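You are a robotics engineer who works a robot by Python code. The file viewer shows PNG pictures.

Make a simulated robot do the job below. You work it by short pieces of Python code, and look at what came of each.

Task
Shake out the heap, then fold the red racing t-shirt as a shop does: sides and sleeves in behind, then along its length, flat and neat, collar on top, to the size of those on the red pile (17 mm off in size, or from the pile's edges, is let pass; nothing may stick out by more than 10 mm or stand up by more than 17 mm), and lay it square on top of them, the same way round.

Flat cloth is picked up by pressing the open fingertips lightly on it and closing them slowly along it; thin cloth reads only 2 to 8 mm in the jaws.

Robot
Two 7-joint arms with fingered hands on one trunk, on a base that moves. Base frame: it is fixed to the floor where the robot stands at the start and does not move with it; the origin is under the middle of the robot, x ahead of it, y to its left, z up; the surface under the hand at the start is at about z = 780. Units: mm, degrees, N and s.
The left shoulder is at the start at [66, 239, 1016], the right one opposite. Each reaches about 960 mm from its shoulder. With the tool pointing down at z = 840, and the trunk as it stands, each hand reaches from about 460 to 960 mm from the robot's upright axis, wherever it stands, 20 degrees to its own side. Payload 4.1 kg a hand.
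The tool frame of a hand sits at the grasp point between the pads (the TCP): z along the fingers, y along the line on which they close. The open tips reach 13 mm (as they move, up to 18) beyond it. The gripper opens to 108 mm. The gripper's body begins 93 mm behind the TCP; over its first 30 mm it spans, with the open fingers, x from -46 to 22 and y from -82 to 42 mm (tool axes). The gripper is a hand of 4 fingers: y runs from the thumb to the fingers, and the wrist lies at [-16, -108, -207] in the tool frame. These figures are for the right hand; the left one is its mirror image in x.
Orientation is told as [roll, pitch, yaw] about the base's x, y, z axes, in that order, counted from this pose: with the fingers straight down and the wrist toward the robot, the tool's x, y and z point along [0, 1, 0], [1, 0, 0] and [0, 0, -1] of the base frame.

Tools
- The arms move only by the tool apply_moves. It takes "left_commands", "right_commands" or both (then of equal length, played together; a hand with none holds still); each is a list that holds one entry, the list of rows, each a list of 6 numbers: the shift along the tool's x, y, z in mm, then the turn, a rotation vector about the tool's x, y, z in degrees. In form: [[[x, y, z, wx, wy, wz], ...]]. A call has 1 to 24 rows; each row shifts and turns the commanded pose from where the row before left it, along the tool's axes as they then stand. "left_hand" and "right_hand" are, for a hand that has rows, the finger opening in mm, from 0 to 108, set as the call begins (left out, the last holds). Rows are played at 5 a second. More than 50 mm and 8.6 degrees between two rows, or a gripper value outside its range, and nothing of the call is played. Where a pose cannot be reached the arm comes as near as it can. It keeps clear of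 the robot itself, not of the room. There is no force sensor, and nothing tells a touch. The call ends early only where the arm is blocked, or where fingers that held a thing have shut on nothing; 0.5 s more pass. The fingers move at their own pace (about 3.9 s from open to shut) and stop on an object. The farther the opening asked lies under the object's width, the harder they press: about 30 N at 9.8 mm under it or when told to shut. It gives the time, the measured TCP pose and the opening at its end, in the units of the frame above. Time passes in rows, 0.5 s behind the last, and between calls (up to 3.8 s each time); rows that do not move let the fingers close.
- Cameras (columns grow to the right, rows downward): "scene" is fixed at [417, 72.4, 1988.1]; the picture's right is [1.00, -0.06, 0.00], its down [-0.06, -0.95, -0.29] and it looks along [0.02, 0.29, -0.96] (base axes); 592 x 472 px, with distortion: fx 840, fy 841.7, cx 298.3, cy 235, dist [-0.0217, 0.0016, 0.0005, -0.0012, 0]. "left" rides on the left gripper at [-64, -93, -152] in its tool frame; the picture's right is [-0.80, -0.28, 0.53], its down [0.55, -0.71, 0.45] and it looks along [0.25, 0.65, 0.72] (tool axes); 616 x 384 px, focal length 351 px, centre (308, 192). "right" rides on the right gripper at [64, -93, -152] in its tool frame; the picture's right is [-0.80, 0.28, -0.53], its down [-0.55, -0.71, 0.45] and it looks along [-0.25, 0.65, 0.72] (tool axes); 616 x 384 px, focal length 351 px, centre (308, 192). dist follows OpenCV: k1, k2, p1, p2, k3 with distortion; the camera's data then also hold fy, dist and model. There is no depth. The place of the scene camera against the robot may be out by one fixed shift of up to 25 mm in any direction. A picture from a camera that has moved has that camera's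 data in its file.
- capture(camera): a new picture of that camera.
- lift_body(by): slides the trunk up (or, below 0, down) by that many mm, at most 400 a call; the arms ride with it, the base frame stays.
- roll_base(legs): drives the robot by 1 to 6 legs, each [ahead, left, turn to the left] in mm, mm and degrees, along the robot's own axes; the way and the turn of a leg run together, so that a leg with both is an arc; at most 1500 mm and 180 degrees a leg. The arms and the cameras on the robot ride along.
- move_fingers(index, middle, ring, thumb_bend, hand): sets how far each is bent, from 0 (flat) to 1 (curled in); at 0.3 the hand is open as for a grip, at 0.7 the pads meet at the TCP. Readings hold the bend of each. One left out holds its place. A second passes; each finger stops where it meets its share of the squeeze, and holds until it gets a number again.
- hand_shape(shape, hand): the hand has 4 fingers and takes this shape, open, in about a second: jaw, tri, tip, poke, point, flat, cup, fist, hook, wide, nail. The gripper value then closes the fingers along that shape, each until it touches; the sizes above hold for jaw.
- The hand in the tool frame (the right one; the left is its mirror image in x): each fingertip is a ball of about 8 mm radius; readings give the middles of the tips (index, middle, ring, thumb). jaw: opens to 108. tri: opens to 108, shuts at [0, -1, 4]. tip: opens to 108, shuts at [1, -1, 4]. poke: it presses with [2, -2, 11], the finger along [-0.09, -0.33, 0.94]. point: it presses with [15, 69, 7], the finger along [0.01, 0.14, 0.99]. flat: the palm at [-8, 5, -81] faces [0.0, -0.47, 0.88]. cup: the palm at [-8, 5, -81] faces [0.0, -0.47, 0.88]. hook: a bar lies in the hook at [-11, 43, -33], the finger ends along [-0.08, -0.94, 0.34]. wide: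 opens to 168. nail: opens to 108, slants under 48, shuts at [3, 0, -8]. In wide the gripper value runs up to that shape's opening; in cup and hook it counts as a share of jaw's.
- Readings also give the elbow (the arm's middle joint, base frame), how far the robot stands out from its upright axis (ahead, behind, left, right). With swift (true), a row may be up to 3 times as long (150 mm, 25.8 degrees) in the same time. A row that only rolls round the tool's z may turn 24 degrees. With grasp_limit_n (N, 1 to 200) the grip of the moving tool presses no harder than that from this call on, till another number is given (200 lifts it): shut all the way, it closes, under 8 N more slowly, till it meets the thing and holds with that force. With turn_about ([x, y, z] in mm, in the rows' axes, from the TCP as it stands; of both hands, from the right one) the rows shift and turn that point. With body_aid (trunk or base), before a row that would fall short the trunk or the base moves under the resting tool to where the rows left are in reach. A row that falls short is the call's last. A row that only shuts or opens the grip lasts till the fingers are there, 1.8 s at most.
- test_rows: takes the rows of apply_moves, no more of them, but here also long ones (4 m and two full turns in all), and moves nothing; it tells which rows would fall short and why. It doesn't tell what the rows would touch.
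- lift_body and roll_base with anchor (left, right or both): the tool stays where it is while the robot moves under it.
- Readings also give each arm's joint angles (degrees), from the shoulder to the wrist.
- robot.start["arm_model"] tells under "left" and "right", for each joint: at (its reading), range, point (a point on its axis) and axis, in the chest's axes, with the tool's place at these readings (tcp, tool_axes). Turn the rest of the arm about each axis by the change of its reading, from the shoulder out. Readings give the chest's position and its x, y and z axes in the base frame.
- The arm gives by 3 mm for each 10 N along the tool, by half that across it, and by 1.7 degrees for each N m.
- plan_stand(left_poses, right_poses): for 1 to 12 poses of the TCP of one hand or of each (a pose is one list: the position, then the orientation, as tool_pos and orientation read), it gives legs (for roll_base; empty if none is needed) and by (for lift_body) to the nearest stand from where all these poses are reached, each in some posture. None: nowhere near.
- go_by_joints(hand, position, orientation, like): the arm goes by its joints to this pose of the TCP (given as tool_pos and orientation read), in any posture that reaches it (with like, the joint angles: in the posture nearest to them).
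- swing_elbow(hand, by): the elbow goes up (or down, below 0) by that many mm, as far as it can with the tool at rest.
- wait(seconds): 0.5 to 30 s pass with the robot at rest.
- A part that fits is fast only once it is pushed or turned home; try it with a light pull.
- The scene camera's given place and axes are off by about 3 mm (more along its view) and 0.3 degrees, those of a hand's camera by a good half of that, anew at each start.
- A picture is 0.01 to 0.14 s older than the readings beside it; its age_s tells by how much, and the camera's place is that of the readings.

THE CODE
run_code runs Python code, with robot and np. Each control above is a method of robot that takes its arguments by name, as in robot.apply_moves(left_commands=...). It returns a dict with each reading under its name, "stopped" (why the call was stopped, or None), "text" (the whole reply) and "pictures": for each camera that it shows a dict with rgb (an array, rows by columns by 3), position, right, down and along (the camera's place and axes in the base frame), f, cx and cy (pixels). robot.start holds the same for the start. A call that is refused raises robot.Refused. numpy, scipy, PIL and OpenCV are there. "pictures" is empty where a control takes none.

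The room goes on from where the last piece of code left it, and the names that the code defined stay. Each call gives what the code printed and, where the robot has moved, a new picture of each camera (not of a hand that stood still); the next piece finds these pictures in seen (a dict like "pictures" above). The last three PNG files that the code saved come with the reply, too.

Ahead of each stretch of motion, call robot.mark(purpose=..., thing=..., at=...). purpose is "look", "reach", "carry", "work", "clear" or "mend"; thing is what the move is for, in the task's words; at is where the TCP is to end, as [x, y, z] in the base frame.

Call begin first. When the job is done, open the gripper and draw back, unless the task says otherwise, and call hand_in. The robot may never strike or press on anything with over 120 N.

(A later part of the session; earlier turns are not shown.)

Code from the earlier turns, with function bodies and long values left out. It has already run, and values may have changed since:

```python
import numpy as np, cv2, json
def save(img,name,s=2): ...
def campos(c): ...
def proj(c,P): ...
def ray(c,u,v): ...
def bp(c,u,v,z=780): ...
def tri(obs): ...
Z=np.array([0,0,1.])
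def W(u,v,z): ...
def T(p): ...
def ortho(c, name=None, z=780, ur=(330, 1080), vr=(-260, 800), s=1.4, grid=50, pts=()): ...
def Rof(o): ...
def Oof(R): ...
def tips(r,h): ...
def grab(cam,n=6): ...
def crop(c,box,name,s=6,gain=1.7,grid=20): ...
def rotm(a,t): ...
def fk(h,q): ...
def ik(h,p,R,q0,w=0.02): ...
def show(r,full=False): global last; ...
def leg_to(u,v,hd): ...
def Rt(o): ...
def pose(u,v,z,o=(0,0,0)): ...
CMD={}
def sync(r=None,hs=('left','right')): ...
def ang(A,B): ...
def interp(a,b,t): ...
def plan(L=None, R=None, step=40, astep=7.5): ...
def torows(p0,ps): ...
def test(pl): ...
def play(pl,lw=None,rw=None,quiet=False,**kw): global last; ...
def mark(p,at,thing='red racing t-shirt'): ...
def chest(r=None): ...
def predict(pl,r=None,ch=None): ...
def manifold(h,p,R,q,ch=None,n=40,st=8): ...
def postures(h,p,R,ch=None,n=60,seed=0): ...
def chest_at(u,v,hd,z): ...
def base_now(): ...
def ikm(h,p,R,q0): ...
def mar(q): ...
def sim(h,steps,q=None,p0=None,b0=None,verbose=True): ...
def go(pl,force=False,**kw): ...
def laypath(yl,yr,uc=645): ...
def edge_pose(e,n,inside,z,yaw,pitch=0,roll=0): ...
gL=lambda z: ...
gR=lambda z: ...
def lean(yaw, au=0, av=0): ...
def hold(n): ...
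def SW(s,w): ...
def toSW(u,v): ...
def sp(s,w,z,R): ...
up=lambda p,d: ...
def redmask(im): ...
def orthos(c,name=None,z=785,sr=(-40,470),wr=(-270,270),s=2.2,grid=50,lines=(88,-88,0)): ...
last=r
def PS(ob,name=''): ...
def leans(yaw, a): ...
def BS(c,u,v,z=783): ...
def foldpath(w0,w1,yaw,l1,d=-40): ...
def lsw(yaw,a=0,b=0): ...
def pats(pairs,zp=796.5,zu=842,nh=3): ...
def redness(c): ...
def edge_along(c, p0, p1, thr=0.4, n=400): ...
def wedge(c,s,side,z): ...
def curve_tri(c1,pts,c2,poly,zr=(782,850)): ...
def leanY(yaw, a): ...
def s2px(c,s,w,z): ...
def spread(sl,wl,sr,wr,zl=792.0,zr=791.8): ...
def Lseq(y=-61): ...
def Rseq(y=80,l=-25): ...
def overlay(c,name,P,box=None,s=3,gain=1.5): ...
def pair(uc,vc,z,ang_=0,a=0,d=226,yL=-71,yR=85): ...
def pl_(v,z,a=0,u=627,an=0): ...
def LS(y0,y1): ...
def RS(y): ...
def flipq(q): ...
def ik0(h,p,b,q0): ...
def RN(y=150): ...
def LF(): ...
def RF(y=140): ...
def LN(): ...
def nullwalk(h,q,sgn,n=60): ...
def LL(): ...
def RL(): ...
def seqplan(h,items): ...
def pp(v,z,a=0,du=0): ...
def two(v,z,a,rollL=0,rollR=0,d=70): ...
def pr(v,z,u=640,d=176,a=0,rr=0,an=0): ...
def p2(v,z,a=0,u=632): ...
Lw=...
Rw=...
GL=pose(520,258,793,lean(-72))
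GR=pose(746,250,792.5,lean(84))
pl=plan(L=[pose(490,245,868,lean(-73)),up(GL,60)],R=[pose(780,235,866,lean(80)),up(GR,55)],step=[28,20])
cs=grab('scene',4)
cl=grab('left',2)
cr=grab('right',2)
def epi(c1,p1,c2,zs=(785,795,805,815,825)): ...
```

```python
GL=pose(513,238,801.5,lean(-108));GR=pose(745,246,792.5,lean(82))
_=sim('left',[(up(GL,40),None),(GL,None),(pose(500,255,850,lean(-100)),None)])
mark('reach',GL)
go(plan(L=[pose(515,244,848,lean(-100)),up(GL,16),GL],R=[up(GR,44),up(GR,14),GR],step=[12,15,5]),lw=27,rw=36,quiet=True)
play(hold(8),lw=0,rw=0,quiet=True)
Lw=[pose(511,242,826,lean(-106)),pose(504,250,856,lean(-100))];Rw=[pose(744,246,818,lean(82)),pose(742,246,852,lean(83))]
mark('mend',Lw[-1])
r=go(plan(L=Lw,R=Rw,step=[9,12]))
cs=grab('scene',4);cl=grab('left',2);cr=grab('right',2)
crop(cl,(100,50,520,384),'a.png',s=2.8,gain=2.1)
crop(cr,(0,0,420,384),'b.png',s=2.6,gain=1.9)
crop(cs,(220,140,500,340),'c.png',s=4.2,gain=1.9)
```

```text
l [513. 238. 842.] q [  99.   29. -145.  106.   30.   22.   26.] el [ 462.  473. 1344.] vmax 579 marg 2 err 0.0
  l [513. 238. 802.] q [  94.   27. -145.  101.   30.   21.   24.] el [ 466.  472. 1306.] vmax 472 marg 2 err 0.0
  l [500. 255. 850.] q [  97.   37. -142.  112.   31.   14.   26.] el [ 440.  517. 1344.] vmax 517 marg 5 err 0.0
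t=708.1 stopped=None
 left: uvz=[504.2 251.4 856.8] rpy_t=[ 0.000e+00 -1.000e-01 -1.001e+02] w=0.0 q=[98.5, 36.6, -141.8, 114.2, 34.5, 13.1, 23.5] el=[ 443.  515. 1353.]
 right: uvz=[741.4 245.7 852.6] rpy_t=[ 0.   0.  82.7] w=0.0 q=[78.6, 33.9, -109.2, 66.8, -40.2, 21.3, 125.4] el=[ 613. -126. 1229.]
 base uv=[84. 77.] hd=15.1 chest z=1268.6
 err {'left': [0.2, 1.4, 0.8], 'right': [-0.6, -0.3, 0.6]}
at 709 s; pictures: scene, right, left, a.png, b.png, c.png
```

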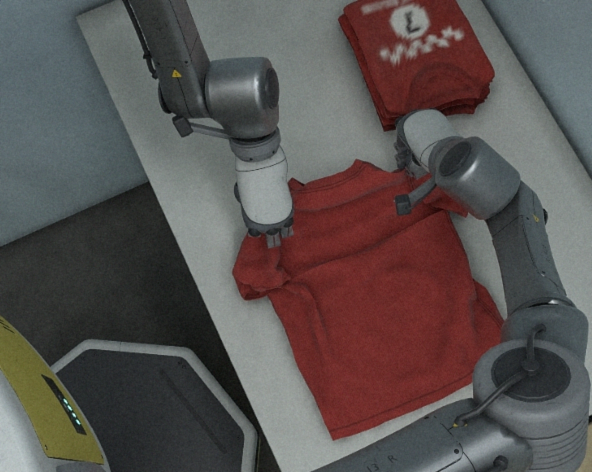

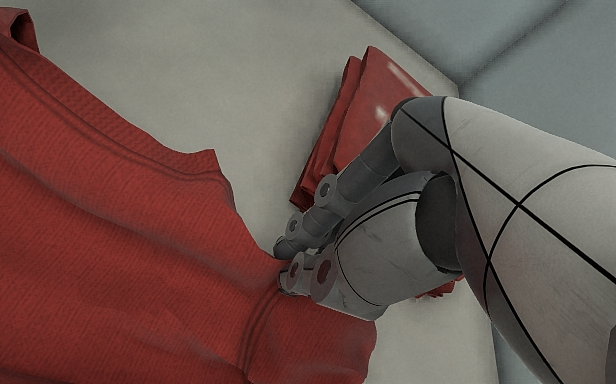

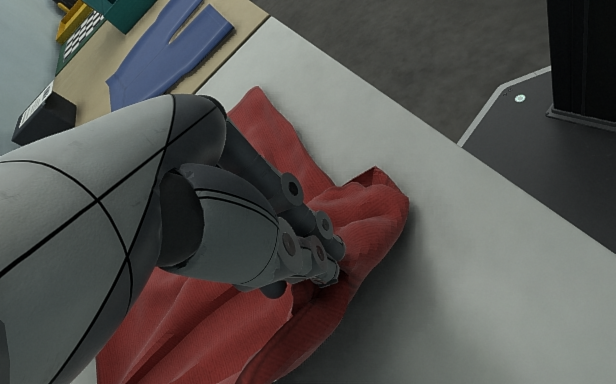

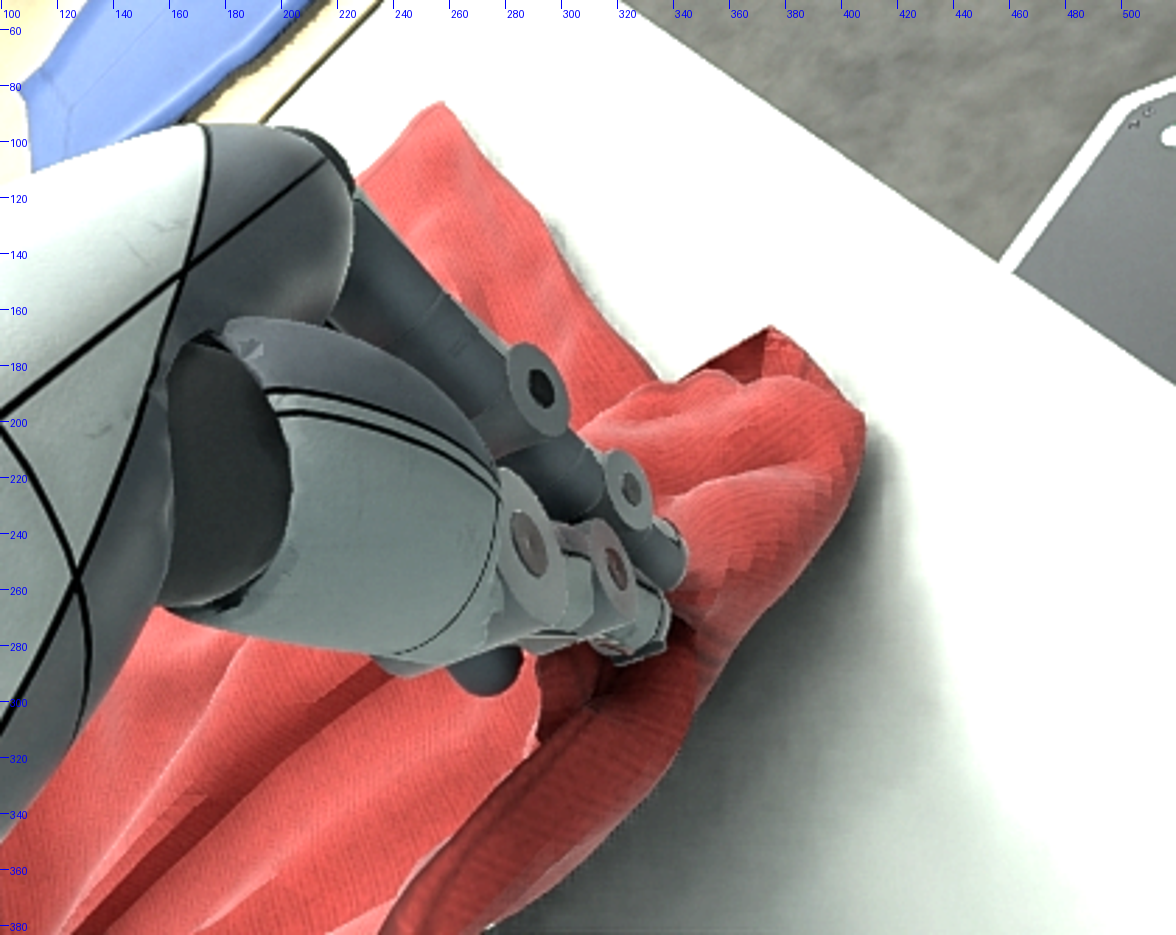

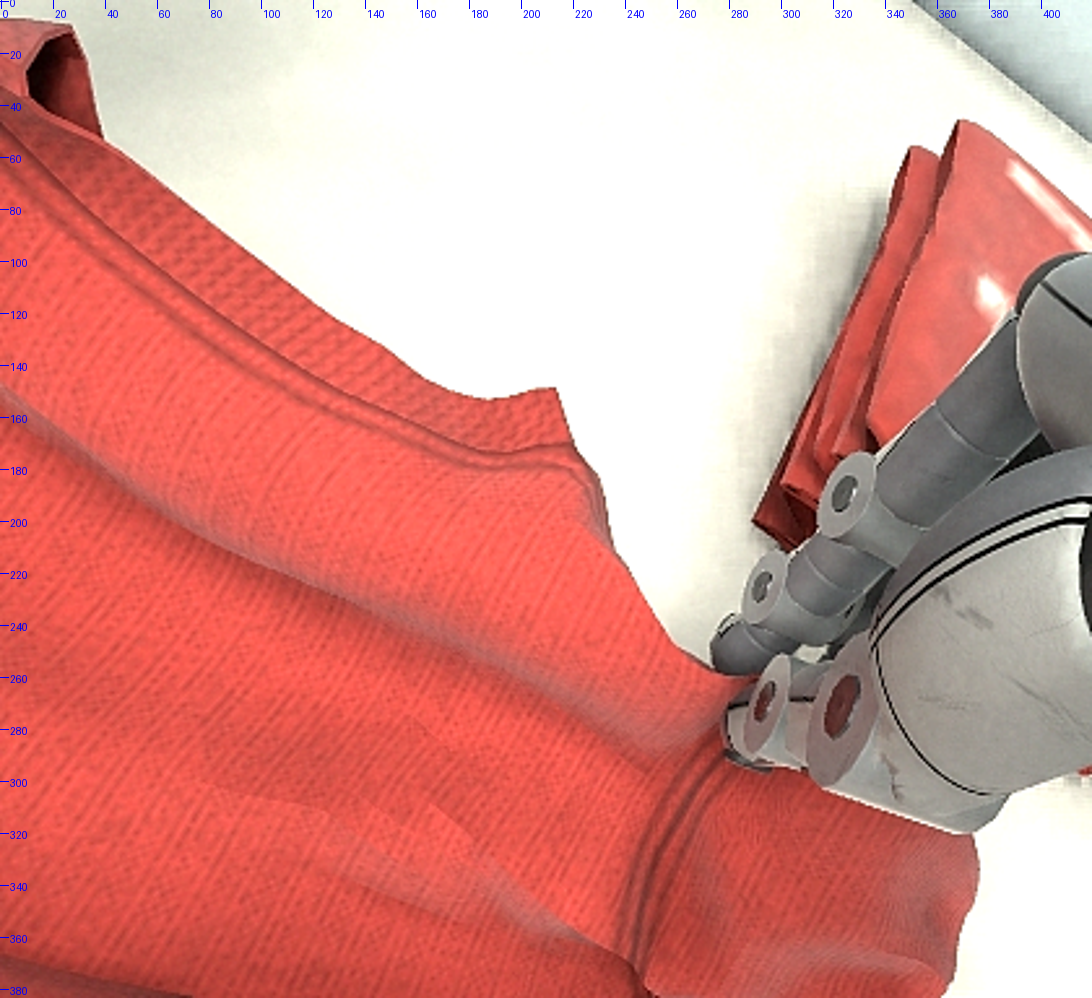

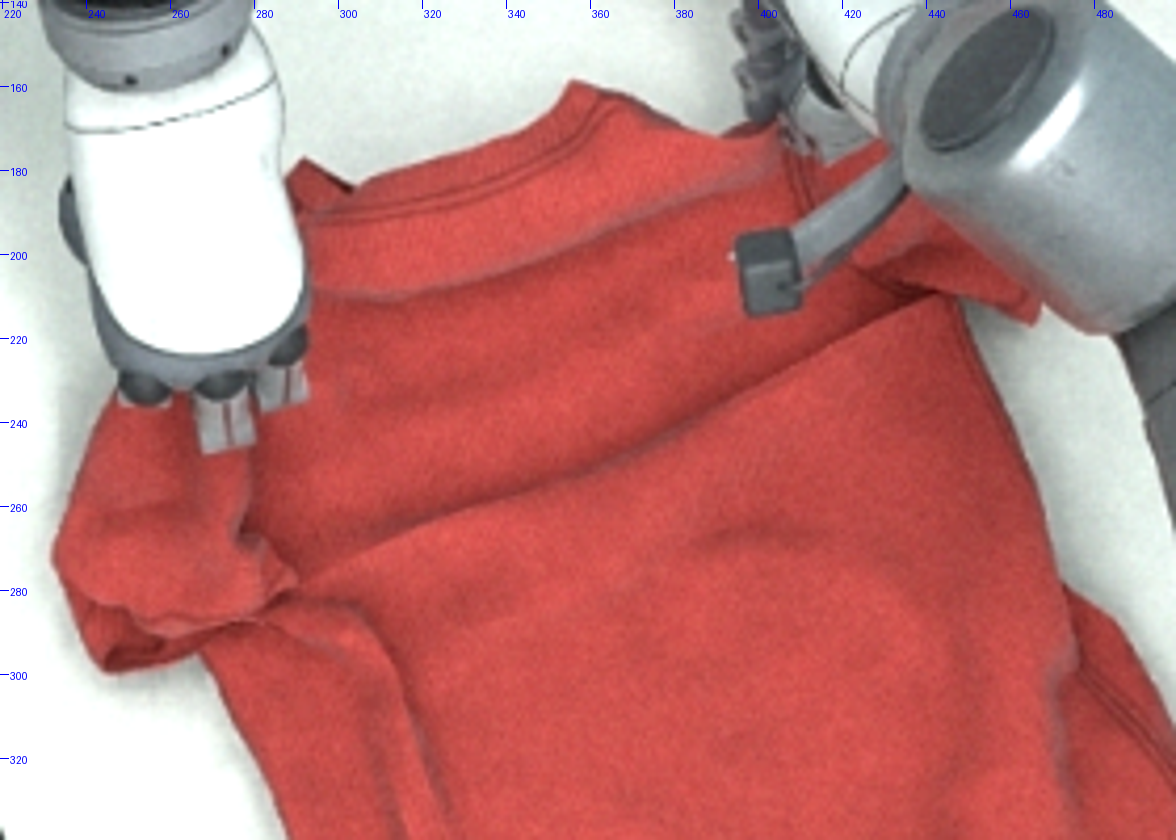

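```python
def p3(v,z,a=0,u=624,d=236,yL=-80,yR=82): return pose(u-d/2,v,z,lean(yL,0,a)),pose(u+d/2,v,z,lean(yR,0,a))
path=[p3(200,960),p3(110,1130),p3(60,1250),p3(85,1320),p3(20,1230),p3(-125,1258),p3(-164,1200),p3(-72,1122,3),p3(80,965,8),p3(150,893,10),p3(200,842,12),p3(262,800,15)]
for b in [None,(42,42,20,1268),(60,50,15,1268)]:
    print(b)
    for i,h in enumerate(['left','right']):
        q,res=sim(h,[(path[0][i],None),(path[1][i],b)]+[(p[i],None) for p in path[2:]],verbose=False)
        print(h,[(round(e,1),round(v),round(m)) for e,v,m in res])
```

```text
None
left [(np.float64(0.0), 551, 9), (np.float64(0.0), 534, 12), (np.float64(0.0), 381, 7), (np.float64(0.0), 322, 0), (np.float64(0.0), 316, 4), (np.float64(0.0), 276, 8), (np.float64(0.0), 160, 13), (np.float64(0.0), 313, 21), (np.float64(0.0), 505, 21), (np.float64(0.0), 563, 23), (np.float64(0.0), 592, 29), (np.float64(0.0), 617, 28)]
right [(np.float64(0.0), -143, 36), (np.float64(0.0), -199, 36), (np.float64(0.0), -284, 38), (np.float64(0.0), -276, 37), (np.float64(0.0), -297, 39), (np.float64(0.0), -354, 39), (np.float64(0.0), -420, 38), (np.float64(0.0), -380, 35), (np.float64(0.0), -245, 30), (np.float64(0.0), -164, 28), (np.float64(0.0), -103, 26), (np.float64(0.0), -27, 25)]
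(42, 42, 20, 1268)
left [(np.float64(0.0), 551, 9), (np.float64(0.0), 520, 9), (np.float64(0.0), 335, 5), (np.float64(0.0), 292, 0), (np.float64(0.0), 284, 3), (np.float64(0.0), 244, 11), (np.float64(0.0), 137, 15), (np.float64(0.0), 268, 21), (np.float64(0.0), 463, 27), (np.float64(0.0), 511, 24), (np.float64(0.0), 533, 21), (np.float64(0.0), 550, 17)]
right [(np.float64(0.0), -143, 36), (np.float64(0.0), -198, 37), (np.float64(0.0), -279, 38), (np.float64(0.0), -268, 38), (np.float64(0.0), -290, 39), (np.float64(0.0), -350, 39), (np.float64(0.0), -422, 37), (np.float64(0.0), -378, 35), (np.float64(0.0), -242, 31), (np.float64(0.0), -162, 29), (np.float64(0.0), -100, 28), (np.float64(0.0), -19, 27)]
(60, 50, 15, 1268)
left [(np.float64(0.0), 551, 9), (np.float64(0.0), 527, 9), (np.float64(0.0), 357, 3), (np.float64(0.0), 326, 0), (np.float64(0.0), 319, 4), (np.float64(0.0), 279, 13), (np.float64(0.0), 163, 18), (np.float64(0.0), 300, 25), (np.float64(0.0), 486, 24), (np.float64(0.0), 540, 27), (np.float64(0.0), 566, 27), (np.float64(0.0), 588, 26)]
right [(np.float64(0.0), -143, 36), (np.float64(0.0), -199, 37), (np.float64(0.0), -280, 39), (np.float64(0.0), -269, 38), (np.float64(0.0), -291, 40), (np.float64(0.0), -352, 40), (np.float64(0.0), -425, 39), (np.float64(0.0), -382, 37), (np.float64(0.0), -244, 32), (np.float64(0.0), -165, 30), (np.float64(0.0), -103, 29), (np.float64(0.0), -20, 27)]
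at 709 s; pictures: none, as the robot has not moved
```

```python
def trows(seq):
    t=robot.test_rows(left_commands=[torows(CMD['left'],[p[0] for p in seq])],right_commands=[torows(CMD['right'],[p[1] for p in seq])]);print(t['text'][:900])
for yL in (-80,-72):
    P3=lambda v,z,a=0:p3(v,z,a,yL=yL)
    trows([P3(200,960),P3(110,1130),P3(50,1240),P3(70,1300),P3(10,1215),P3(-125,1245),P3(-164,1200),P3(-72,1122,3),P3(80,965,8),P3(150,893,10),P3(200,842,12),P3(262,800,15)])
```

```text
every row is in reach
left fingertips at the last pose, as now bent (base frame): [[365.0, 425.0, 797.0], [384.0, 434.0, 797.0], [396.0, 448.0, 799.0], [368.0, 435.0, 796.0]]
right fingertips at the last pose, as now bent (base frame): [[579.0, 521.0, 794.0], [600.0, 524.0, 796.0], [615.0, 527.0, 800.0], [591.0, 511.0, 799.0]]
every row is in reach
left fingertips at the last pose, as now bent (base frame): [[366.0, 424.0, 797.0], [383.0, 436.0, 796.0], [394.0, 451.0, 798.0], [368.0, 435.0, 796.0]]
right fingertips at the last pose, as now bent (base frame): [[579.0, 521.0, 794.0], [600.0, 524.0, 796.0], [615.0, 527.0, 800.0], [591.0, 511.0, 799.0]]
at 709 s; pictures: scene
```

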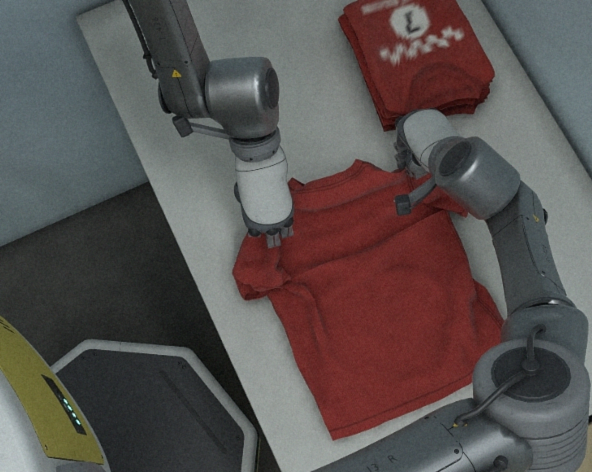

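```python
P3=lambda v,z,a=0,u=630:p3(v,z,a,u=u,d=237,yL=-82,yR=82)
seq=[p3(215,950,u=624,d=237,yL=-92),P3(130,1110),P3(60,1240)]
mark('mend',seq[-1][0])
r=go(plan(L=[p[0] for p in seq],R=[p[1] for p in seq],step=[24,32,32]),quiet=True)
seq=[P3(80,1305),P3(80,1305),P3(15,1218),P3(80,1310),P3(15,1218),P3(80,1310),P3(80,1310),P3(15,1218),P3(15,1218),P3(60,1290),P3(10,1262),P3(10,1262)]
mark('work',seq[-1][0])
r=go({'left':[p[0] for p in seq],'right':[p[1] for p in seq]},swift=True)
cs=grab('scene',3);cl=grab('left',2);cr=grab('right',2)
crop(cl,(0,0,616,384),'a.png',s=2,gain=1.9)
crop(cr,(0,0,616,384),'b.png',s=2,gain=1.7)
```

```text
t=716.9 stopped=None
 left: uvz=[ 512.4   10.  1261.9] rpy_t=[ -0.1   0.  -82. ] w=0.0 q=[145.3, 33.9, -122.1, 110.9, 12.6, 27.0, 110.4] el=[ 327.  372. 1616.]
 right: uvz=[ 748.     9.1 1261.6] rpy_t=[-0.  -0.2 82.2] w=0.0 q=[111.2, 76.7, -106.7, 86.5, -36.1, 58.6, 128.9] el=[ 506. -335. 1458.]
 base uv=[85. 79.] hd=14.9 chest z=1268.0
 err {'left': [0.9, -0.0, -0.1], 'right': [-0.5, -0.9, -0.4]}
at 720 s; pictures: scene, right, left, a.png, b.png
```

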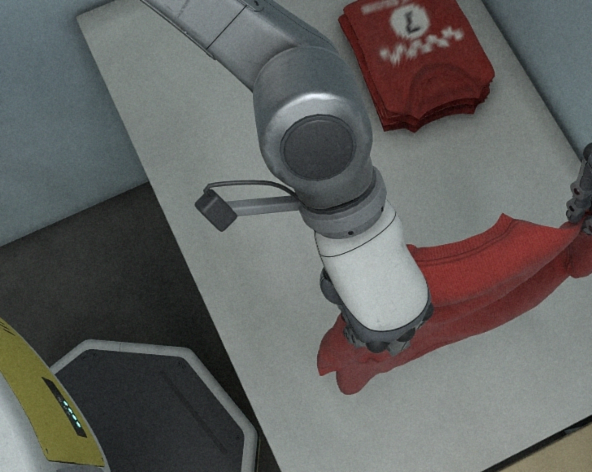

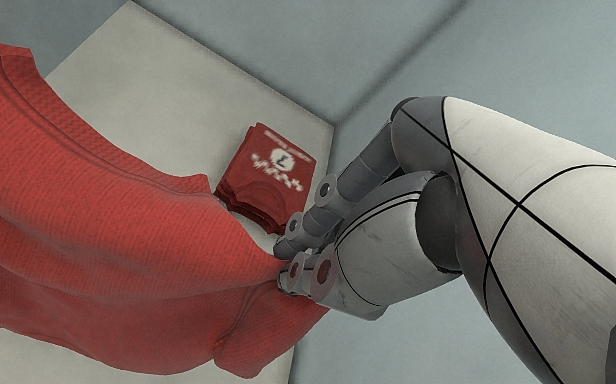

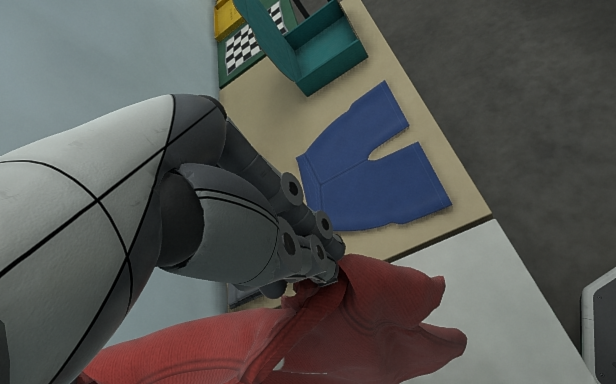

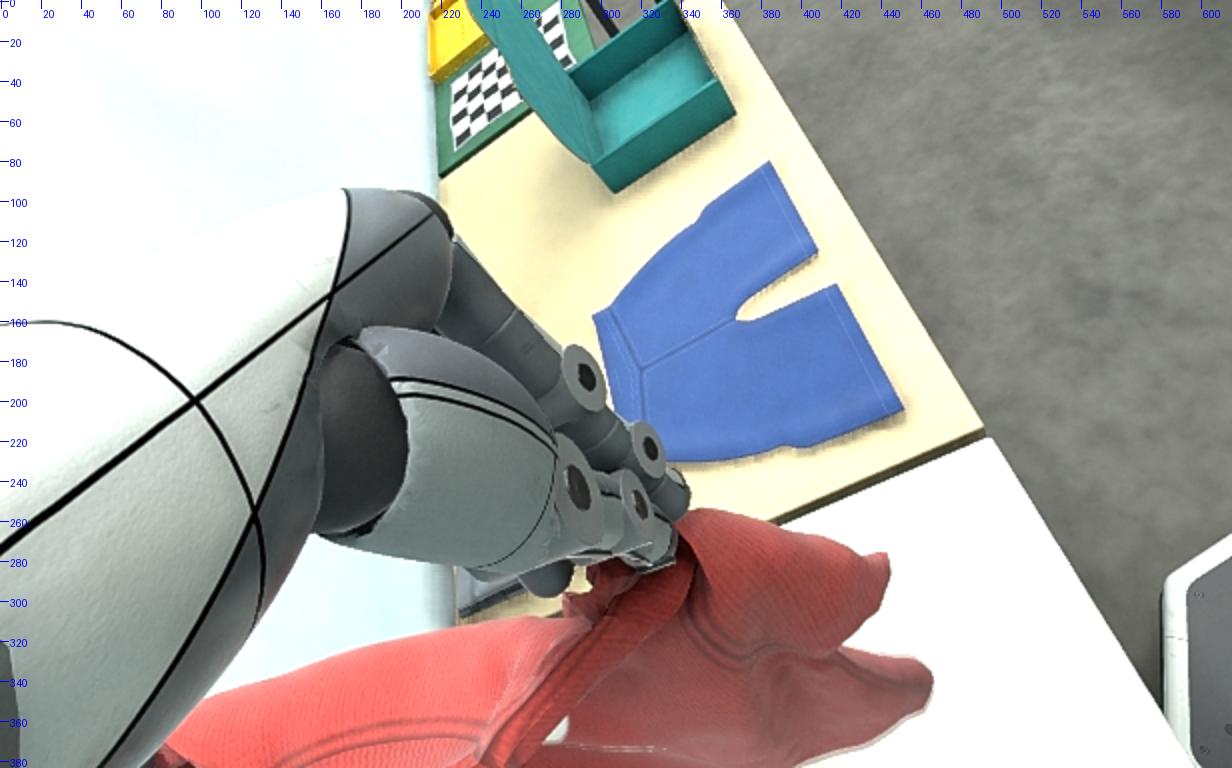

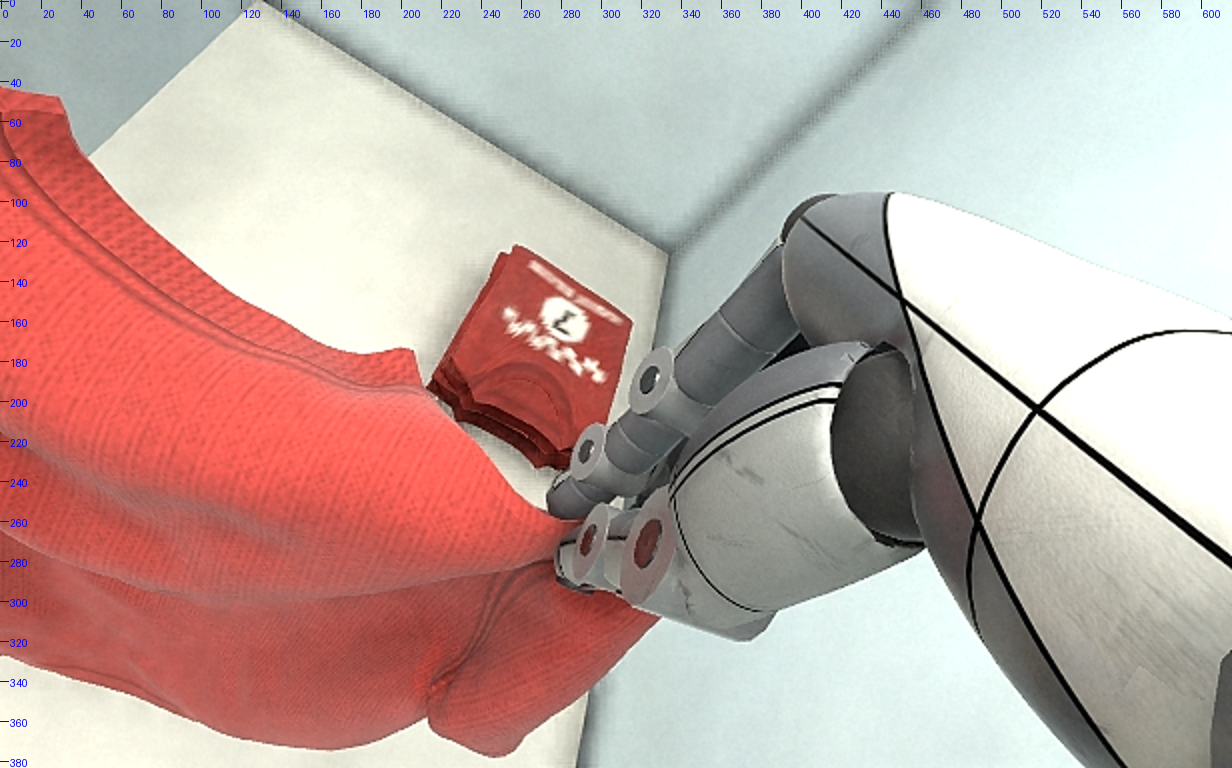

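```python
seq=[P3(-125,1252,0,628),P3(-162,1235,0,627),P3(-164,1200,0,627),P3(-72,1122,0,626),P3(80,965,-2,625),P3(150,893,-4,624)]
pl=plan(L=[p[0] for p in seq],R=[p[1] for p in seq],step=[24,14,12,24,28,26]);predict(pl)
mark('work',P3(262,800)[0])
r=go(pl)
cs=grab('scene',3);cl=grab('left',2);cr=grab('right',2)
ortho(cs,'o.png',783,(380,1000),(-200,450),1.6,50)
crop(cl,(0,0,616,384),'a.png',s=2,gain=1.9)
crop(cr,(0,0,616,384),'b.png',s=2,gain=1.7)
```

```text
left q [  99.   31. -132.  114.  -10.   -4.   91.] elbow [ 467.  473. 1352.] vmax 473.0 zmin 1352.0 err 0.0
right q [  78.   49. -108.   81.  -34.   19.  115.] elbow [ 608. -231. 1256.] vmax -231.0 zmin 1256.0 err 0.0
t=729.8 stopped=None
 left: uvz=[506.6 151.8 893.5] rpy_t=[  0.5   4.2 -81.9] w=0.0 q=[99.1, 30.4, -126.7, 106.0, -56.3, 5.6, 139.7] el=[ 465.  472. 1351.]
 right: uvz=[742.1 149.8 892.9] rpy_t=[ 0.4 -4.  82. ] w=0.0 q=[77.2, 50.4, -107.6, 81.9, -34.7, 19.0, 114.8] el=[ 601. -232. 1260.]
 base uv=[86. 79.] hd=15.3 chest z=1268.8
 err {'left': [1.1, 1.8, 0.5], 'right': [-0.4, -0.2, -0.1]}
at 730 s; pictures: scene, right, left, o.png, a.png, b.png
```

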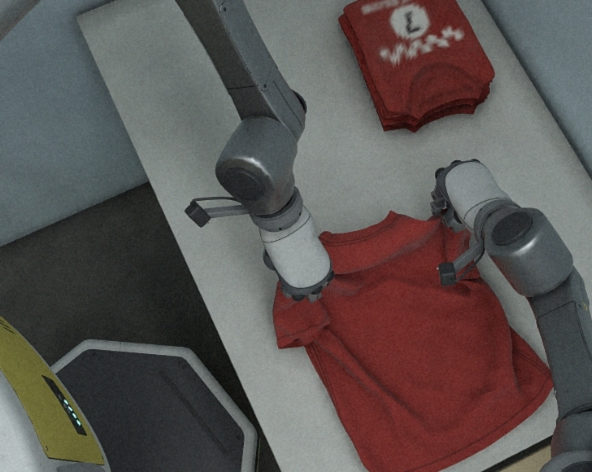

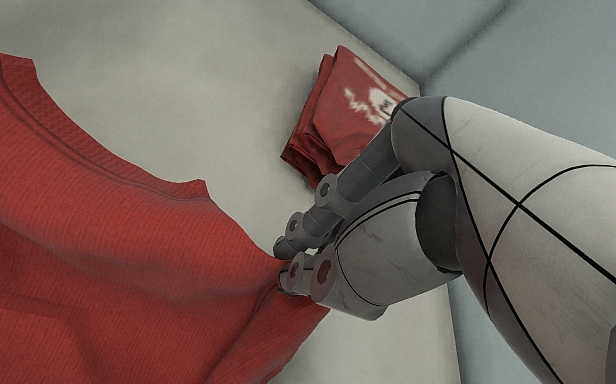

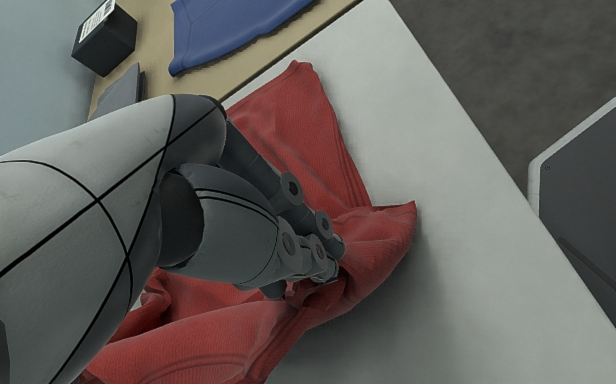

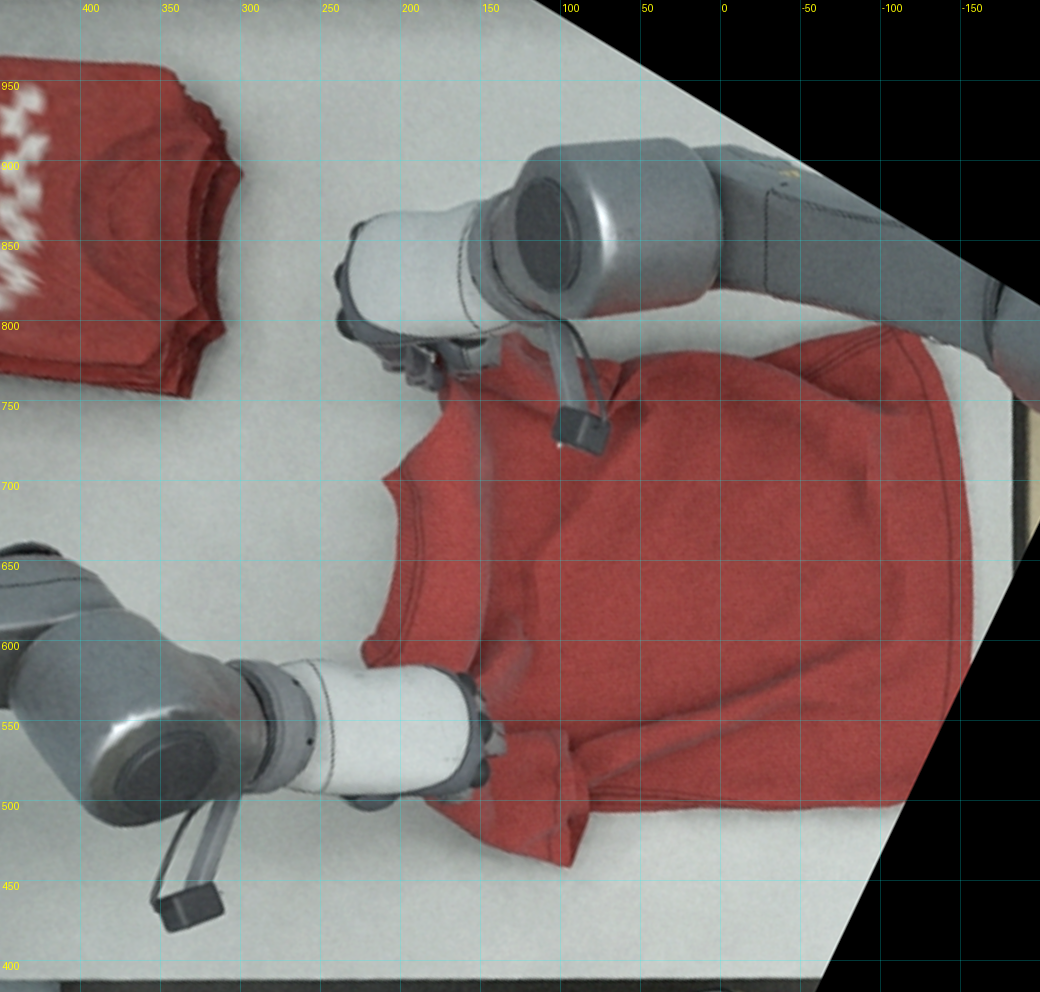

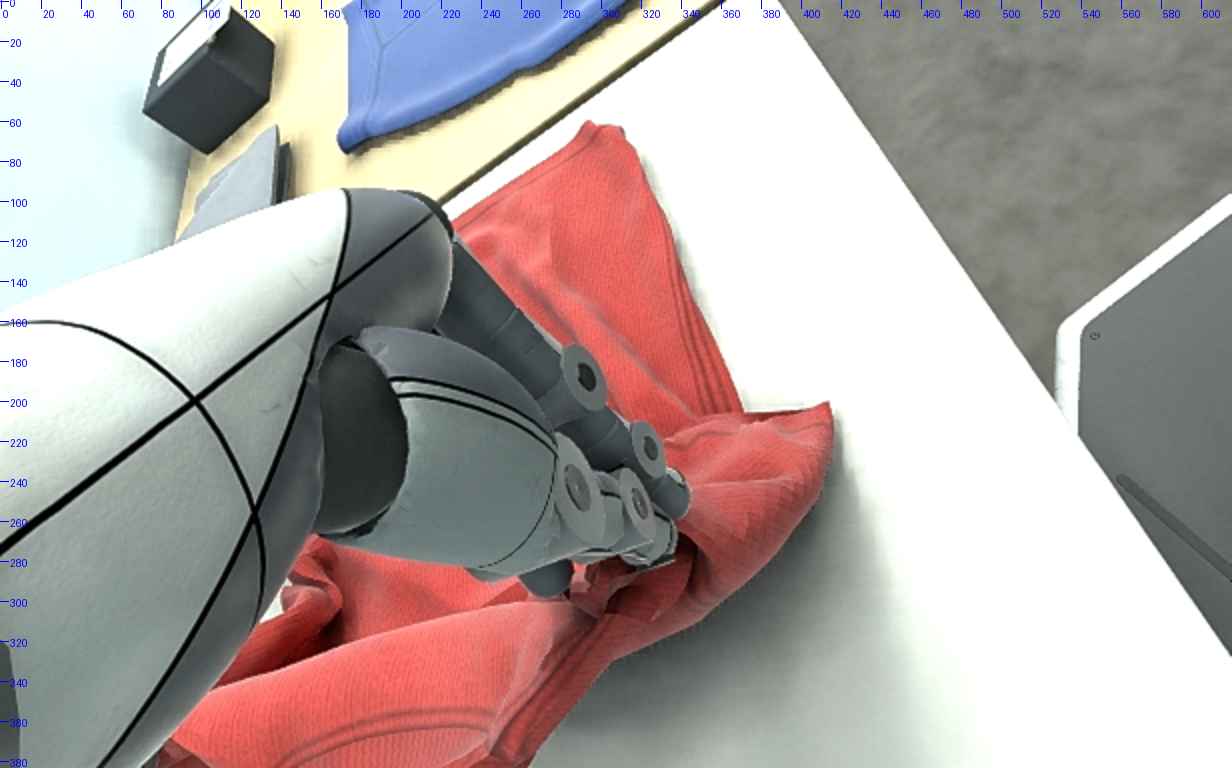

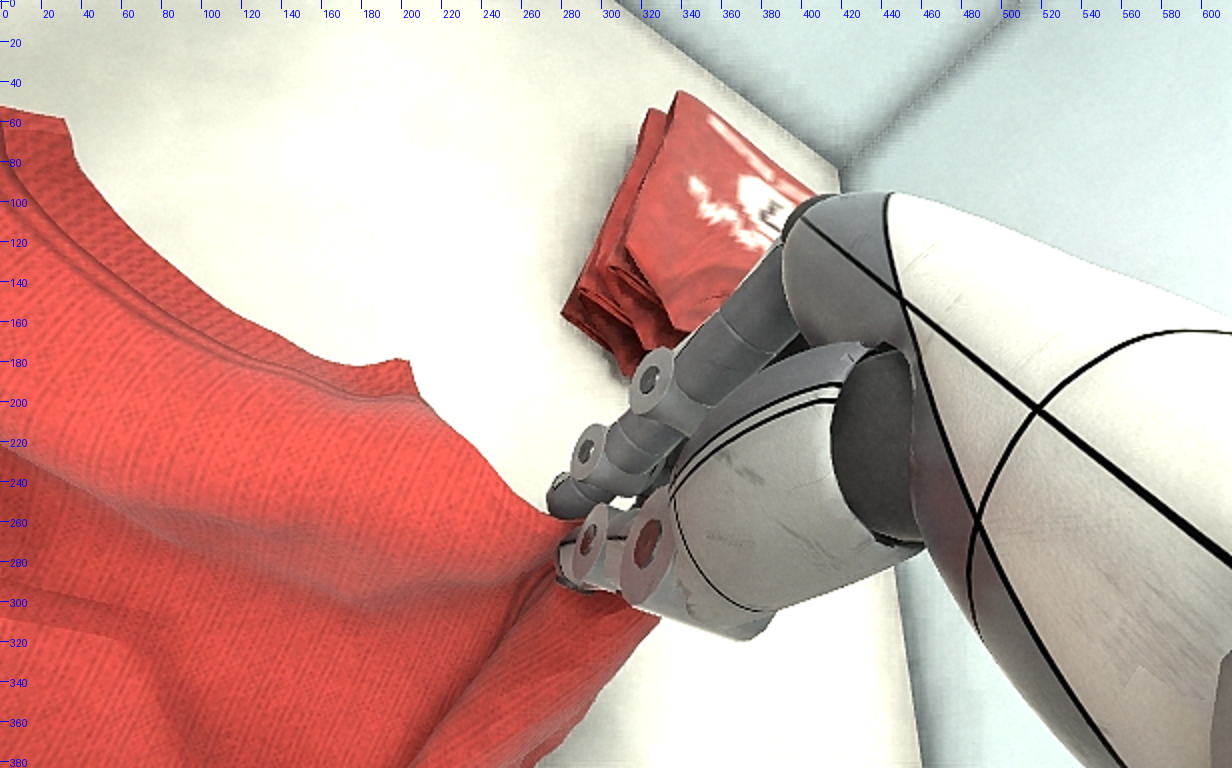

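```python
print([ (j['range']) for j in robot.start['arm_model']['left']['joints']] if isinstance(robot.start['arm_model']['left'],dict) and 'joints' in robot.start['arm_model']['left'] else robot.start['arm_model']['left'])
for a,au in [(0,0),(8,0),(15,0),(0,6),(8,6),(-4,8)]:
    print(a,au)
    _=sim('left',[(pose(508,200,842,lean(-82,au*.7,a*.6)),None),(pose(510,242,812,lean(-82,au,a)),None),(pose(511,264,800,lean(-82,au,a)),None)])
```

```text
{'at': [-9.67, 80.16, 53.56, 123.94, 89.69, -98.91, 24.39], 'range': array([[ -69.,  173.],
       [ -26.,  150.],
       [-150.,  150.],
       [  -1.,  147.],
       [-167.,  167.],
       [-118.,  118.],
       [-175.,  175.]]), 'point': [[66.9, 163.3, 0.9], [63.2, 236.8, 1.3], [54.5, 349.8, -17.3], [56.4, 618.8, -39.2], [132.9, 604.2, 38.8], [294.8, 571.6, 204.3], [327.9, 572.0, 160.4]], 'axis': [[0.0009, -0.9546, -0.2977], [0.9863, 0.05, -0.1573], [0.0758, -0.9838, 0.1627], [0.7064, -0.0621, -0.7051], [-0.6262, 0.4097, -0.6634], [-0.3263, -0.9104, -0.2542], [-0.6026, -0.0069, 0.798]], 'slides': [False, False, False, False, False, False, False], 'tcp': [403.2, 557.0, -2.6], 'tool_axes': [[-0.0036, 1.0, 0.0059], [1.0, 0.0036, 0.001], [0.001, 0.0059, -1.0]], 'A': array([[ 9.00050737e-04, -9.54653815e-01, -2.97716783e-01],
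       [ 9.86284723e-01,  4.99992255e-02, -1.57297563e-01],
       [ 7.57969921e-02, -9.83760960e-01,  1.62693544e-01],
       [ 7.06391742e-01, -6.20992741e-02, -7.05091758e-01],
       [-6.26174925e-01,  4.09683595e-01, -6.63373436e-01],
       [-3.26313462e-01, -9.10437561e-01, -2.54210488e-01],
       [-6.02606517e-01, -6.90007462e-03,  7.98008631e-01]]), 'P': array([[ 66.9, 163.3,   0.9],
       [ 63.2, 236.8,   1.3],
       [ 54.5, 349.8, -17.3],
       [ 56.4, 618.8, -39.2],
       [132.9, 604.2,  38.8],
       [294.8, 571.6, 204.3],
       [327.9, 572. , 160.4]]), 'range0': array([[ -66.,  170.],
       [ -23.,  147.],
       [-147.,  147.],
       [   2.,  144.],
       [-164.,  164.],
       [-115.,  115.],
       [-172.,  172.]])}
0 0
  l [508. 200. 842.] q [  81.   40. -117.  100.  -57.   13.  123.] el [ 420.  556. 1254.] vmax 556 marg 25 err 0.0
  l [510. 242. 812.] q [  73.   44. -113.   97.  -56.   17.  113.] el [ 387.  588. 1218.] vmax 588 marg 34 err 0.0
  l [511. 264. 800.] q [  69.   46. -110.   95.  -55.   20.  108.] el [ 370.  601. 1204.] vmax 601 marg 37 err 0.0
8 0
  l [508. 200. 842.] q [  73.   43. -110.  100.  -54.   16.  115.] el [ 393.  581. 1219.] vmax 581 marg 28 err 0.0
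  l [510. 242. 812.] q [  61.   48. -101.   95.  -50.   23.  100.] el [ 342.  613. 1168.] vmax 613 marg 46 err 0.0
  l [511. 264. 800.] q [ 58.  49. -99.  93. -48.  25.  95.] el [ 327.  621. 1158.] vmax 621 marg 48 err 0.0
15 0
  l [508. 200. 842.] q [  67.   45. -104.   99.  -52.   19.  108.] el [ 370.  597. 1190.] vmax 597 marg 31 err 0.0
  l [510. 242. 812.] q [ 53.  49. -92.  93. -44.  28.  89.] el [ 309.  622. 1131.] vmax 622 marg 51 err 0.0
  l [511. 264. 800.] q [ 50.  50. -91.  91. -43.  31.  85.] el [ 296.  627. 1124.] vmax 627 marg 53 err 0.0
0 6
  l [508. 200. 842.] q [  79.   40. -115.   98.  -53.   18.  120.] el [ 418.  556. 1245.] vmax 556 marg 27 err 0.0
  l [510. 242. 812.] q [  72.   43. -111.   93.  -50.   24.  111.] el [ 391.  582. 1212.] vmax 582 marg 36 err 0.0
  l [511. 264. 800.] q [  69.   45. -110.   92.  -49.   26.  107.] el [ 377.  593. 1201.] vmax 593 marg 37 err 0.0
8 6
  l [508. 200. 842.] q [  73.   42. -109.   98.  -50.   21.  113.] el [ 395.  578. 1215.] vmax 578 marg 30 err 0.0
  l [510. 242. 812.] q [  63.   46. -102.   92.  -45.   28.  100.] el [ 354.  604. 1170.] vmax 604 marg 45 err 0.0
  l [511. 264. 800.] q [  60.   47. -101.   90.  -44.   31.   96.] el [ 341.  612. 1162.] vmax 612 marg 46 err 0.0
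-4 8
  l [508. 200. 842.] q [  82.   38. -117.   97.  -52.   19.  123.] el [ 428.  543. 1257.] vmax 543 marg 26 err 0.0
  l [510. 242. 812.] q [  77.   40. -116.   93.  -50.   24.  116.] el [ 410.  563. 1231.] vmax 563 marg 31 err 0.0
  l [511. 264. 800.] q [  74.   42. -114.   91.  -50.   26.  112.] el [ 397.  576. 1219.] vmax 576 marg 33 err 0.0
at 730 s; pictures: none, as the robot has not moved
```

```python
seq=[P3(200,843,-2,627),P3(242,812,0,629),P3(264,800,0,630)]
mark('work',seq[-1][0])
r=go(plan(L=[p[0] for p in seq],R=[p[1] for p in seq],step=[22,16,10]))
cs=grab('scene',4);cl=grab('left',2);cr=grab('right',2)
ortho(cs,'o.png',783,(380,1000),(-200,450),1.6,50)
crop(cl,(0,0,616,384),'a.png',s=2,gain=1.9)
crop(cr,(0,0,616,384),'b.png',s=2,gain=1.7)
```

```text
t=733.2 stopped=None
 left: uvz=[512.8 264.6 800.5] rpy_t=[  0.1   0.  -81.9] w=0.0 q=[69.7, 47.0, -110.0, 96.2, -57.4, 19.1, 111.0] el=[ 371.  604. 1206.]
 right: uvz=[748.2 264.1 800.3] rpy_t=[-0.2  0.  82.2] w=0.0 q=[74.4, 27.2, -111.5, 57.6, -30.7, 20.1, 115.8] el=[ 604.  -95. 1186.]
 base uv=[86. 79.] hd=15.3 chest z=1268.6
 err {'left': [1.3, 0.6, 0.5], 'right': [-0.3, 0.1, 0.3]}
at 733 s; pictures: scene, right, left, o.png, a.png, b.png
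```

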